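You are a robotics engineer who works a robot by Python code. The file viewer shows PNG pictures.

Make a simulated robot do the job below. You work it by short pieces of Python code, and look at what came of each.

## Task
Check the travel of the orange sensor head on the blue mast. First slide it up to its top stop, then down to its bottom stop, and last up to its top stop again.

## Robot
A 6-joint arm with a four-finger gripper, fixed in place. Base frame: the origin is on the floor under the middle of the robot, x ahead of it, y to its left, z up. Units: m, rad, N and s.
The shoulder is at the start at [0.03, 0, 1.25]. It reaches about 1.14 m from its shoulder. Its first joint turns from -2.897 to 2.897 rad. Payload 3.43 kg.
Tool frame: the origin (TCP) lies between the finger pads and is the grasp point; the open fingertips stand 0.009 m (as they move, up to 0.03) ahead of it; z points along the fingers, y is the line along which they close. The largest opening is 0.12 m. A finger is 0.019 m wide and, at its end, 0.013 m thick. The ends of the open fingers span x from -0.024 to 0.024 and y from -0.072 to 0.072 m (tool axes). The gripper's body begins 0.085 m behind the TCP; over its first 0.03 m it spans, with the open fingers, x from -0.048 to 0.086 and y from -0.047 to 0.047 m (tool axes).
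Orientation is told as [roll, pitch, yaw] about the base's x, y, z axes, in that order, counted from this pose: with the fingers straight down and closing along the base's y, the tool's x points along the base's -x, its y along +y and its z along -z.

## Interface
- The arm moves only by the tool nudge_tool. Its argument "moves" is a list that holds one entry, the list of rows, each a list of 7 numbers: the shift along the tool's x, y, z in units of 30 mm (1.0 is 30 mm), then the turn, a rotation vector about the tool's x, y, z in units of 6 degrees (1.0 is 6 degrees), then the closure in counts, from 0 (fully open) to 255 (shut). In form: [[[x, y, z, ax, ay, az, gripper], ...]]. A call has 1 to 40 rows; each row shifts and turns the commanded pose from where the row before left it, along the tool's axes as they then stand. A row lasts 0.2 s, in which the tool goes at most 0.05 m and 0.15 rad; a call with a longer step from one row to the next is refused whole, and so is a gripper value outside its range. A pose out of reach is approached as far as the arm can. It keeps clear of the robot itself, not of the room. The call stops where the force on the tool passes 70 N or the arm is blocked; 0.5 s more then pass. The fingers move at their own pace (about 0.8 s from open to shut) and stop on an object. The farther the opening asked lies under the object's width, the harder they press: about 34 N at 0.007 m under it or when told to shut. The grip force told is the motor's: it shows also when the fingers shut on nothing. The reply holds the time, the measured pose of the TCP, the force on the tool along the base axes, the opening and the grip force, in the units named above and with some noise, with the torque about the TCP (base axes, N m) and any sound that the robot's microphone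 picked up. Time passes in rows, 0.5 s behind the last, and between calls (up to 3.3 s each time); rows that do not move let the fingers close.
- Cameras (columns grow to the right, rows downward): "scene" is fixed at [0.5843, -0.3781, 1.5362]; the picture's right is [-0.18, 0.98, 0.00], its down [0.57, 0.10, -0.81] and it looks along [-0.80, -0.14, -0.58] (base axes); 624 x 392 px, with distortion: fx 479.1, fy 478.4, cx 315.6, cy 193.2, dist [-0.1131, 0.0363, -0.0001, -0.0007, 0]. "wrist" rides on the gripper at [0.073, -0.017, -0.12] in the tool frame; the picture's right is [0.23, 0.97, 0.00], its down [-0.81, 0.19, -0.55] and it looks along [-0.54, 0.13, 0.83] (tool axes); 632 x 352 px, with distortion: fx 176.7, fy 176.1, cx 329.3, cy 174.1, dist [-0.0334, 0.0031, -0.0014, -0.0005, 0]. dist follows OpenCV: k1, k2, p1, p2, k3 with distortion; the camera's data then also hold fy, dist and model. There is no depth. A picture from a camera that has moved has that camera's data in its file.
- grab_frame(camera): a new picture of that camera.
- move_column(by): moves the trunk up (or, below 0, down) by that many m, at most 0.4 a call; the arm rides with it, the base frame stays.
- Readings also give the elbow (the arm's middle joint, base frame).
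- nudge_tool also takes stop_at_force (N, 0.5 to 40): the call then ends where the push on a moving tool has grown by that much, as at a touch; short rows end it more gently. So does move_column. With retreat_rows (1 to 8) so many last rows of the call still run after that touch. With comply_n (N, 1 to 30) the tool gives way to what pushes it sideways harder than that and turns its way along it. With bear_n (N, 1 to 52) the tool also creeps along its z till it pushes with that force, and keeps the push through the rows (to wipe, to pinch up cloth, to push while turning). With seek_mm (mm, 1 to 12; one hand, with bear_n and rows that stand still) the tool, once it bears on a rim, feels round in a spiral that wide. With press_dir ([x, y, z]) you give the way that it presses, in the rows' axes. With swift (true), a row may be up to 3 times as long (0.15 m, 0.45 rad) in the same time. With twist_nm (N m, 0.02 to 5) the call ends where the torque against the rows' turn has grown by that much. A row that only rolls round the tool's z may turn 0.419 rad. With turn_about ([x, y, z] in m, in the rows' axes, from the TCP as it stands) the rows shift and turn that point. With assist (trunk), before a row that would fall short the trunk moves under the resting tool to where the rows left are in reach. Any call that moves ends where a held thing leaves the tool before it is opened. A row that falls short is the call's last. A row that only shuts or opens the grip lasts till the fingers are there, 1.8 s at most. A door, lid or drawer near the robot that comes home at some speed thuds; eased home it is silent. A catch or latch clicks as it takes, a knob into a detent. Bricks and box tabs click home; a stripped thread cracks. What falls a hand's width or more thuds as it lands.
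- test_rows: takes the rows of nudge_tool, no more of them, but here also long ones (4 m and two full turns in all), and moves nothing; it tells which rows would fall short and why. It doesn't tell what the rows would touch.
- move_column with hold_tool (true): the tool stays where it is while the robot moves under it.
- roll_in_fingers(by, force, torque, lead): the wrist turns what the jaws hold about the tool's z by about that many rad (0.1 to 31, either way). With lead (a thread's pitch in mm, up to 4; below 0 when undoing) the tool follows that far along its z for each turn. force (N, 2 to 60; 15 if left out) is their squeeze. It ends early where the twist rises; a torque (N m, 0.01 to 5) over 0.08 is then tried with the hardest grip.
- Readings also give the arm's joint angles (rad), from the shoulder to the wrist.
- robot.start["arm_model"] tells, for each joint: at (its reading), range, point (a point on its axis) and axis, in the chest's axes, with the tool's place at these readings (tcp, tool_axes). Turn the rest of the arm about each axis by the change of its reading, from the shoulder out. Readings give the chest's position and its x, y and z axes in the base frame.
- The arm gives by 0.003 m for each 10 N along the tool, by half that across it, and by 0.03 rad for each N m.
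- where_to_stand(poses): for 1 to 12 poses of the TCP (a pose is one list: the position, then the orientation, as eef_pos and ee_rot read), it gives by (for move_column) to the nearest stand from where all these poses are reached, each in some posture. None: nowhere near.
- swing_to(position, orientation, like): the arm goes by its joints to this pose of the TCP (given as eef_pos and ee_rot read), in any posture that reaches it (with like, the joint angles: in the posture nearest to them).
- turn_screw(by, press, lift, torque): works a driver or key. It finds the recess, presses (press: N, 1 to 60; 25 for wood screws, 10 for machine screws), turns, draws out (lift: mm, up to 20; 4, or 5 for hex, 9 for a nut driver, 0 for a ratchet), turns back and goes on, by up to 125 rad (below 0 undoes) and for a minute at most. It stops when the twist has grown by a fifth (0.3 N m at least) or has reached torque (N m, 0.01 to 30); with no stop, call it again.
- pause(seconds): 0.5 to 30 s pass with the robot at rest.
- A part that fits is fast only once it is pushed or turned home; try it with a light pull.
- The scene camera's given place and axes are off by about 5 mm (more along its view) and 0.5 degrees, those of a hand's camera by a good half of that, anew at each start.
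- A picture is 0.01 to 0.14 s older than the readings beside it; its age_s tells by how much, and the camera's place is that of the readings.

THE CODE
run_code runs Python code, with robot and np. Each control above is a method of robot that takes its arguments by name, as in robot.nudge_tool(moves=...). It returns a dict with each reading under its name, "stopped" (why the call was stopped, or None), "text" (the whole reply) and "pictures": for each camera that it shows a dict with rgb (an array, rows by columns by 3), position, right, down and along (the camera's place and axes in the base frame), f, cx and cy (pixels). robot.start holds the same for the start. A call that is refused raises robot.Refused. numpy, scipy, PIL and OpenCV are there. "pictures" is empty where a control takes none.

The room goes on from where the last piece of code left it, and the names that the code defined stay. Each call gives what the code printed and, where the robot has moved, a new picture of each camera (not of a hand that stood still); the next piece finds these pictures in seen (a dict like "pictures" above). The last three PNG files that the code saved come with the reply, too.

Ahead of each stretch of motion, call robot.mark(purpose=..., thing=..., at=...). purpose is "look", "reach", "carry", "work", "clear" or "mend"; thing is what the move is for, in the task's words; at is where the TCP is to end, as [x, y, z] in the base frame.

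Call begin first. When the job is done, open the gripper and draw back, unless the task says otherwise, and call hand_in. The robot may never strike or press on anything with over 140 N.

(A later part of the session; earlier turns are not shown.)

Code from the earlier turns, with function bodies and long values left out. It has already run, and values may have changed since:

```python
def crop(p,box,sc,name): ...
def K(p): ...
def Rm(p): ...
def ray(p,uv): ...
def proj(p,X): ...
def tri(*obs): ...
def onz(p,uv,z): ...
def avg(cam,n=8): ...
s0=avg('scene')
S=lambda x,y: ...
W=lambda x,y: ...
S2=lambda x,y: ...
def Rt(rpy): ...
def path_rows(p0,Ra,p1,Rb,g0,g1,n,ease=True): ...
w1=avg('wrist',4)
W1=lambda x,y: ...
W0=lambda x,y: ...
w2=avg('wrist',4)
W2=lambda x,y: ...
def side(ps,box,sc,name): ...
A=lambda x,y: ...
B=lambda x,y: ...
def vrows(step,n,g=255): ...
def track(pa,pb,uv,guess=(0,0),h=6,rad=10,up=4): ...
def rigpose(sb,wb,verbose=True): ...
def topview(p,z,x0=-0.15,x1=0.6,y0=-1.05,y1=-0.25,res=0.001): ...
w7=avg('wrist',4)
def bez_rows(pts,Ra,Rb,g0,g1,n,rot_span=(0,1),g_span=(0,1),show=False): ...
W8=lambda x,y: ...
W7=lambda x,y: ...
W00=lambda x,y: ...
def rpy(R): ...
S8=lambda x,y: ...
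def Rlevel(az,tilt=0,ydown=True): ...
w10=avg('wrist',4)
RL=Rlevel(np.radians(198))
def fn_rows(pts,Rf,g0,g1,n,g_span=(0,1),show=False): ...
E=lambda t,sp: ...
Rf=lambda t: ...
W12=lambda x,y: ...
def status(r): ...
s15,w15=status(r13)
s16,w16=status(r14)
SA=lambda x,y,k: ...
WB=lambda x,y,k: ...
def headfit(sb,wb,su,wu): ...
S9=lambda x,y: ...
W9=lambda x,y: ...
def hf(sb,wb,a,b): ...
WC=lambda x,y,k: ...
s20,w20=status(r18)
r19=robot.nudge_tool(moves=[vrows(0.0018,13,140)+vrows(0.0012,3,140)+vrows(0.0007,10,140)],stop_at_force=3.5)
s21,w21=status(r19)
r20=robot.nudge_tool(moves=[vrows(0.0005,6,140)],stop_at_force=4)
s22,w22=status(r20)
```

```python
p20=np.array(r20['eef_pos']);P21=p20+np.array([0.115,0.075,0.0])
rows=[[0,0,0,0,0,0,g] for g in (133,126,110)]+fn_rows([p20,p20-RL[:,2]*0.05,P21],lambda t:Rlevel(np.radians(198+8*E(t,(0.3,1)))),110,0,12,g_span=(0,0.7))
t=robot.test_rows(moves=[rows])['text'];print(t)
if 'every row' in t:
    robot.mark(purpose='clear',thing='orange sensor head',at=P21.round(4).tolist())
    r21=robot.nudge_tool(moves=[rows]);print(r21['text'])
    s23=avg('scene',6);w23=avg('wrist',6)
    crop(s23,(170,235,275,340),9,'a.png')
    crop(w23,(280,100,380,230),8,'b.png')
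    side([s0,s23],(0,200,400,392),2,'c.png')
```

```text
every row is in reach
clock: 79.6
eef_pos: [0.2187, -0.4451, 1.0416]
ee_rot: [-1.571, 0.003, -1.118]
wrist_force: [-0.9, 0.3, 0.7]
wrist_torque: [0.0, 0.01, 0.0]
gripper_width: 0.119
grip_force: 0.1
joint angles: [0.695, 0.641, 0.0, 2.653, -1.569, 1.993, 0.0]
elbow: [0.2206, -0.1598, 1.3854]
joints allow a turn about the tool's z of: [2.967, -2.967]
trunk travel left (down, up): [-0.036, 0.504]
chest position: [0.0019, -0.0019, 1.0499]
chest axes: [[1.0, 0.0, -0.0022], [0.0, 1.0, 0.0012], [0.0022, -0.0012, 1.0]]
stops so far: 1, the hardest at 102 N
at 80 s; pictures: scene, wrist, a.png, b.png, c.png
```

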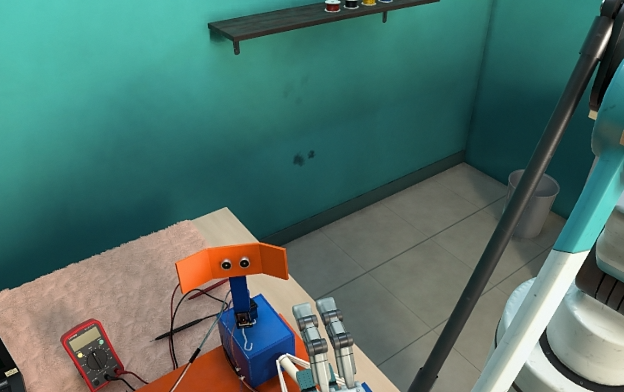

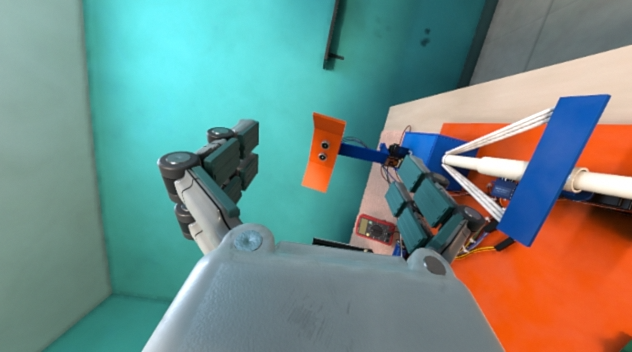

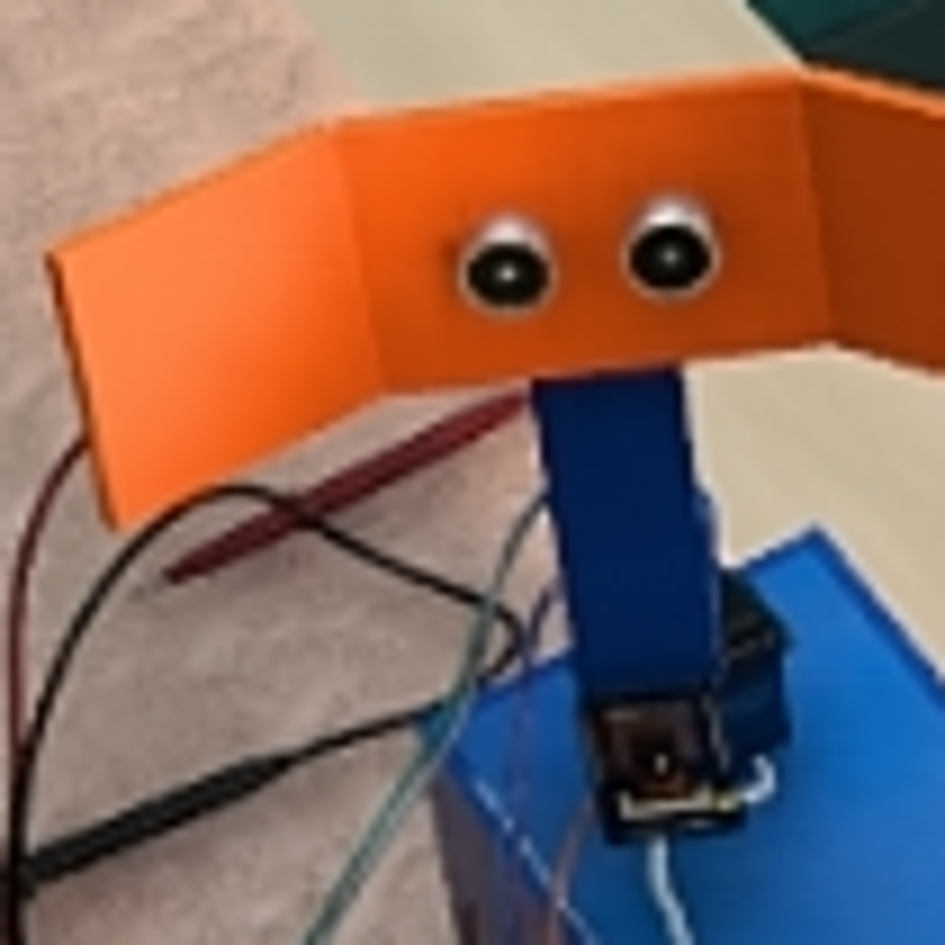

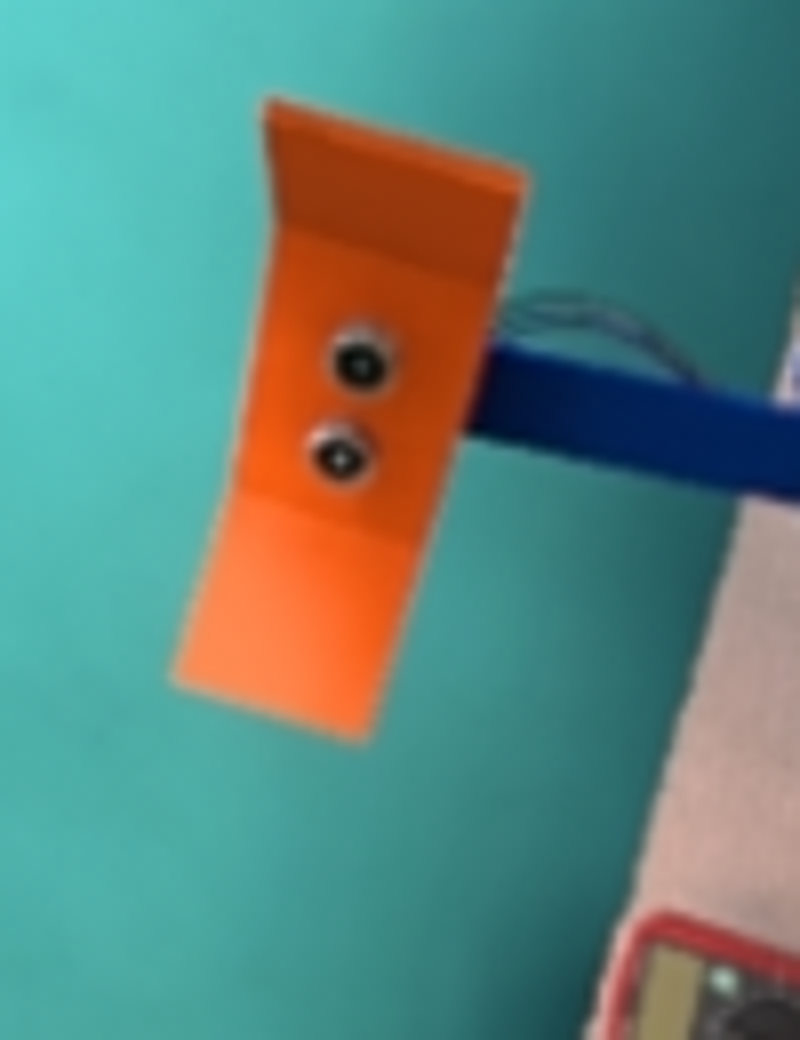

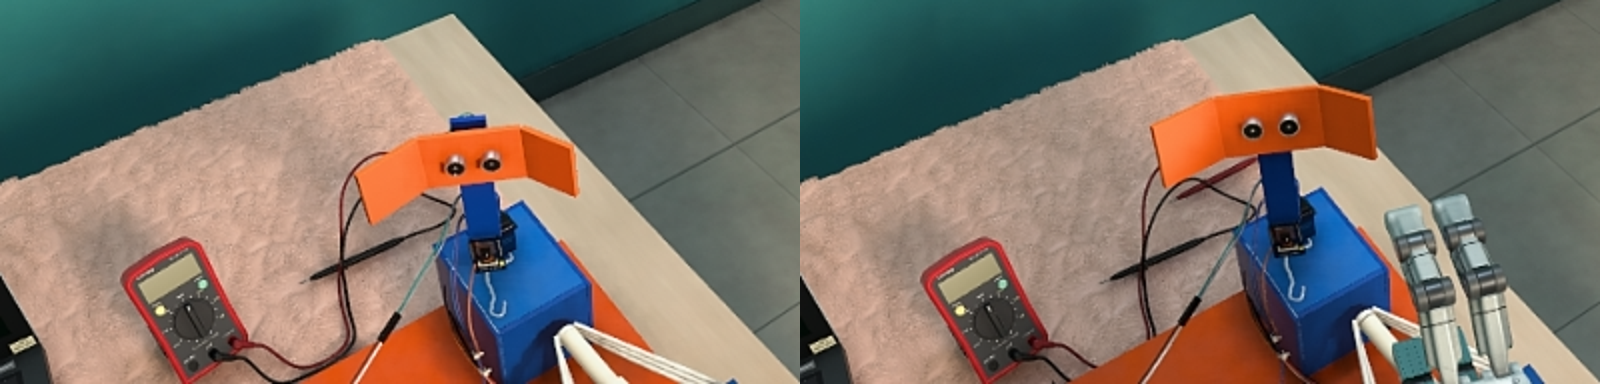

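```python
W23=lambda x,y:(280+(x+.5)/8-.5,100+(y+.5)/8-.5)
headfit(s23,w23,[S9(*v) for v in [(671,255),(507,274),(337,130),(383,395),(53,258),(115,535)]],[W23(*v) for v in [(362,365),(339,460),(234,488),(422,548),(168,683),(369,747),(263,118),(524,196),(275,227),(500,287)]])
rigpose(s23,None)
rp=robot.pause(seconds=3)
s24=avg('scene',6);w24=avg('wrist',6)
for uv in (S9(507,274),S9(671,255),S9(660,760)): print(track(s23,s24,np.array(uv),up=8,h=5,rad=6)[0]-uv)
crop(w24,(420,110,632,260),5,'a.png')
side([w1,w10],(390,30,530,260),4,'b.png')
```

```text
centre fwd,side,up mm [-9.7 -2.1 18.2] rot about fwd,side,up [ 0.3 -8.1  3.1] 0.7
8 shift mm [-15.3  -5.7   1.7] rot deg [-0.48  0.32 -0.42] res [0.1, 0.1, 0.0, 0.0, 0.4, 0.1, 0.1, 0.1, 0.4, 0.1, 0.2, 0.1, 0.2, 0.2, 0.1, 0.1]
[0. 0.]
[0. 0.]
[0. 0.]
at 83 s; pictures: scene, wrist, a.png, b.png
```

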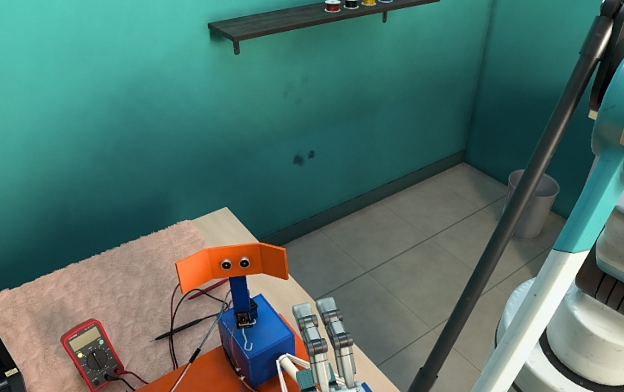

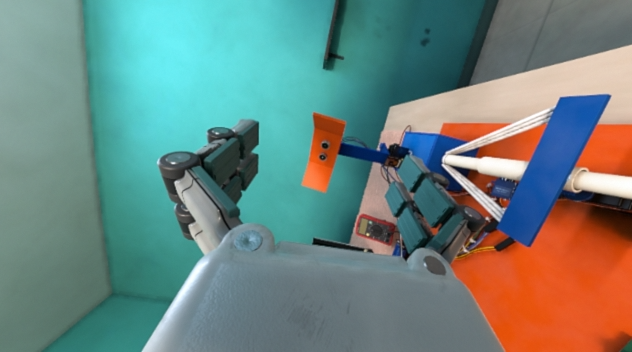

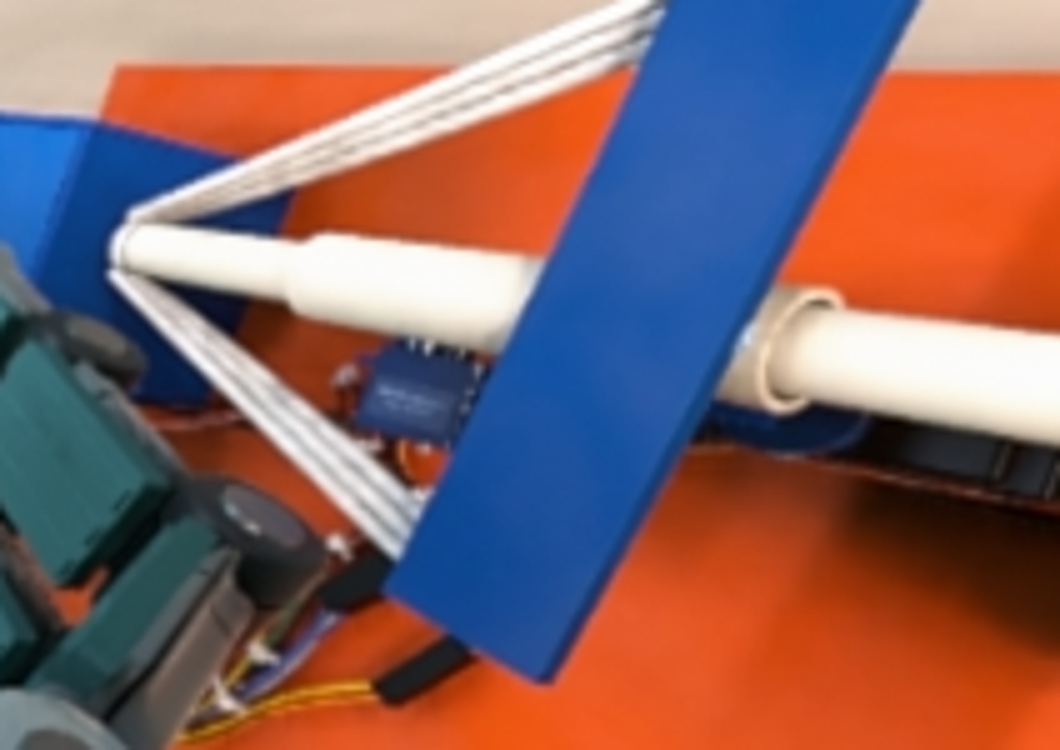

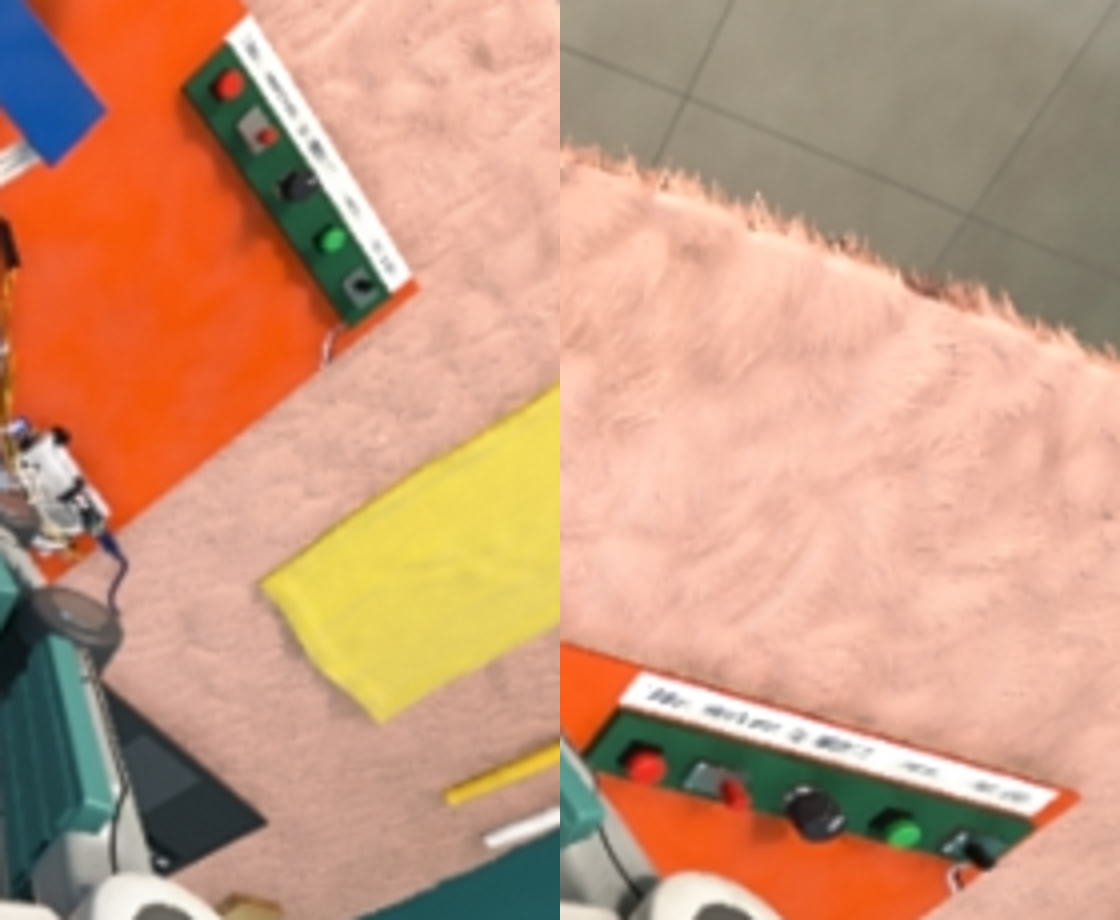

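```python
side([w2,w7],(440,15,530,135),9,'a.png')
side([w2,w7],(490,110,632,352),4,'b.png')
```

```text
at 83 s; pictures: a.png, b.png
```

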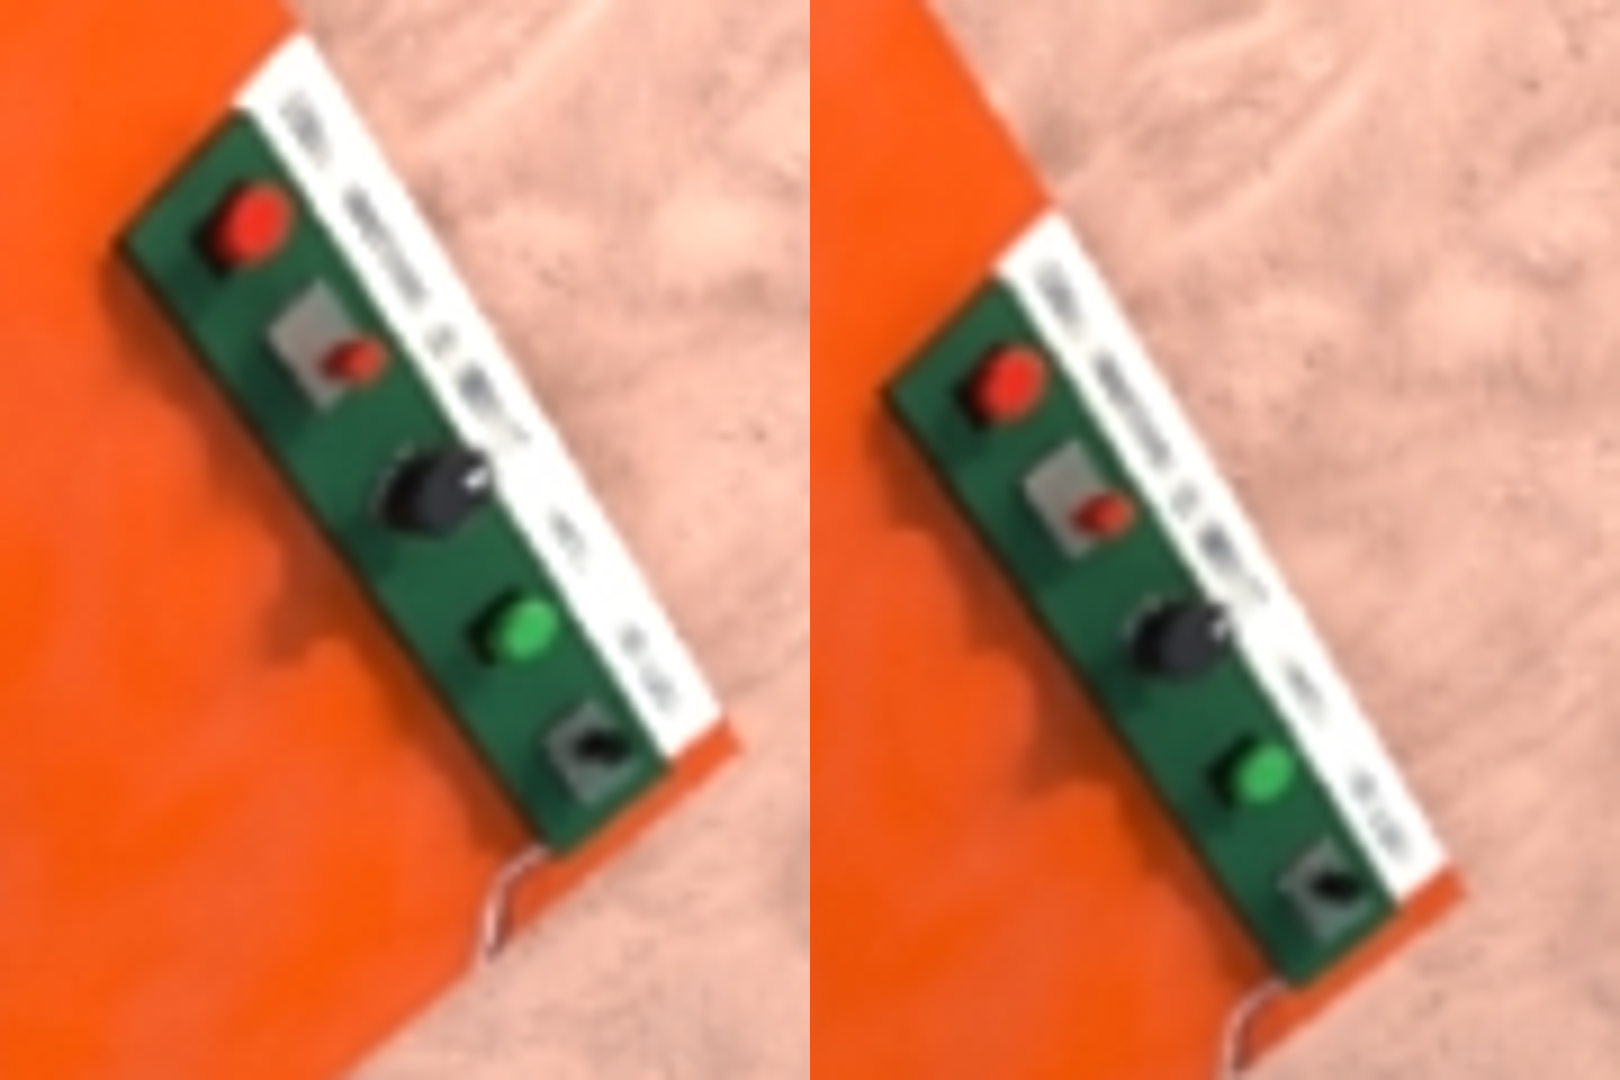

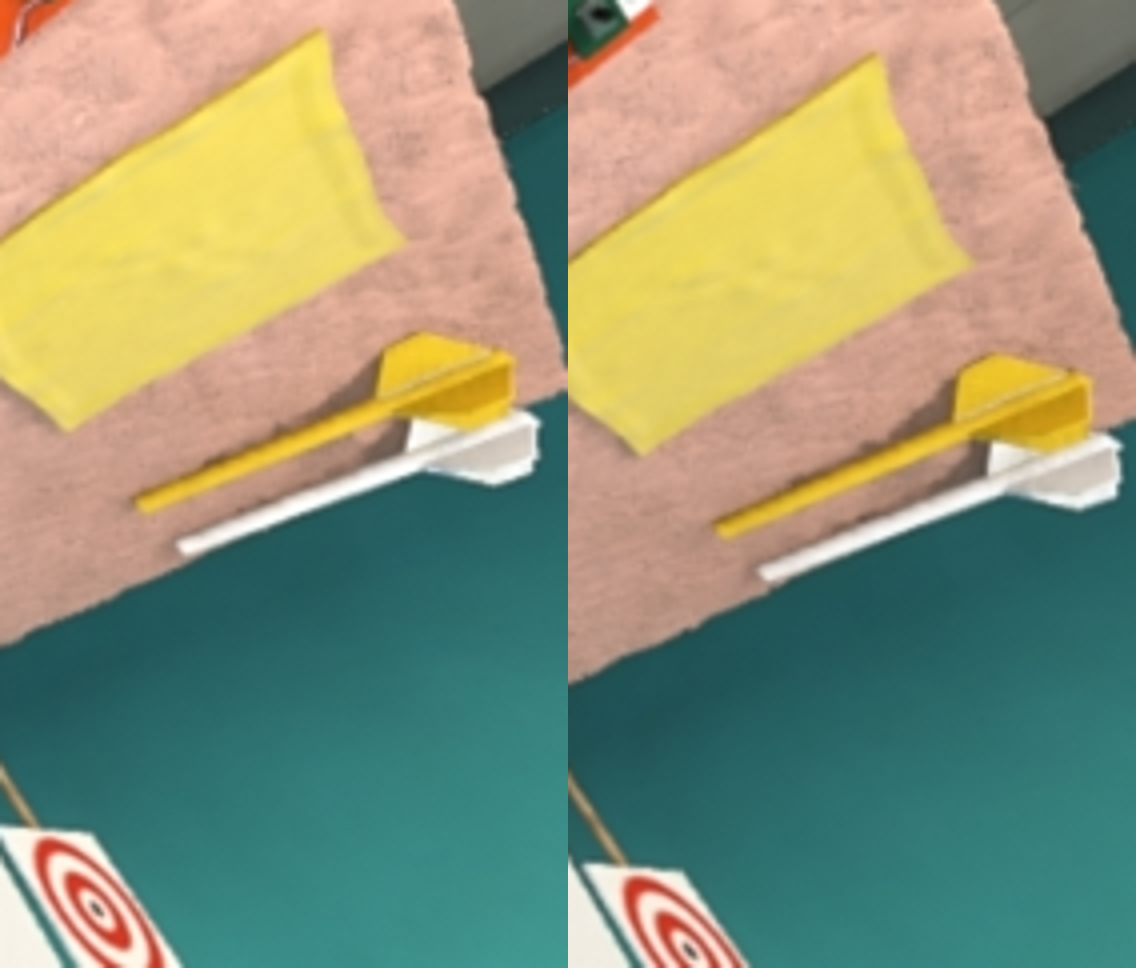

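Request:
hand_in()

```text
Handed in.
```

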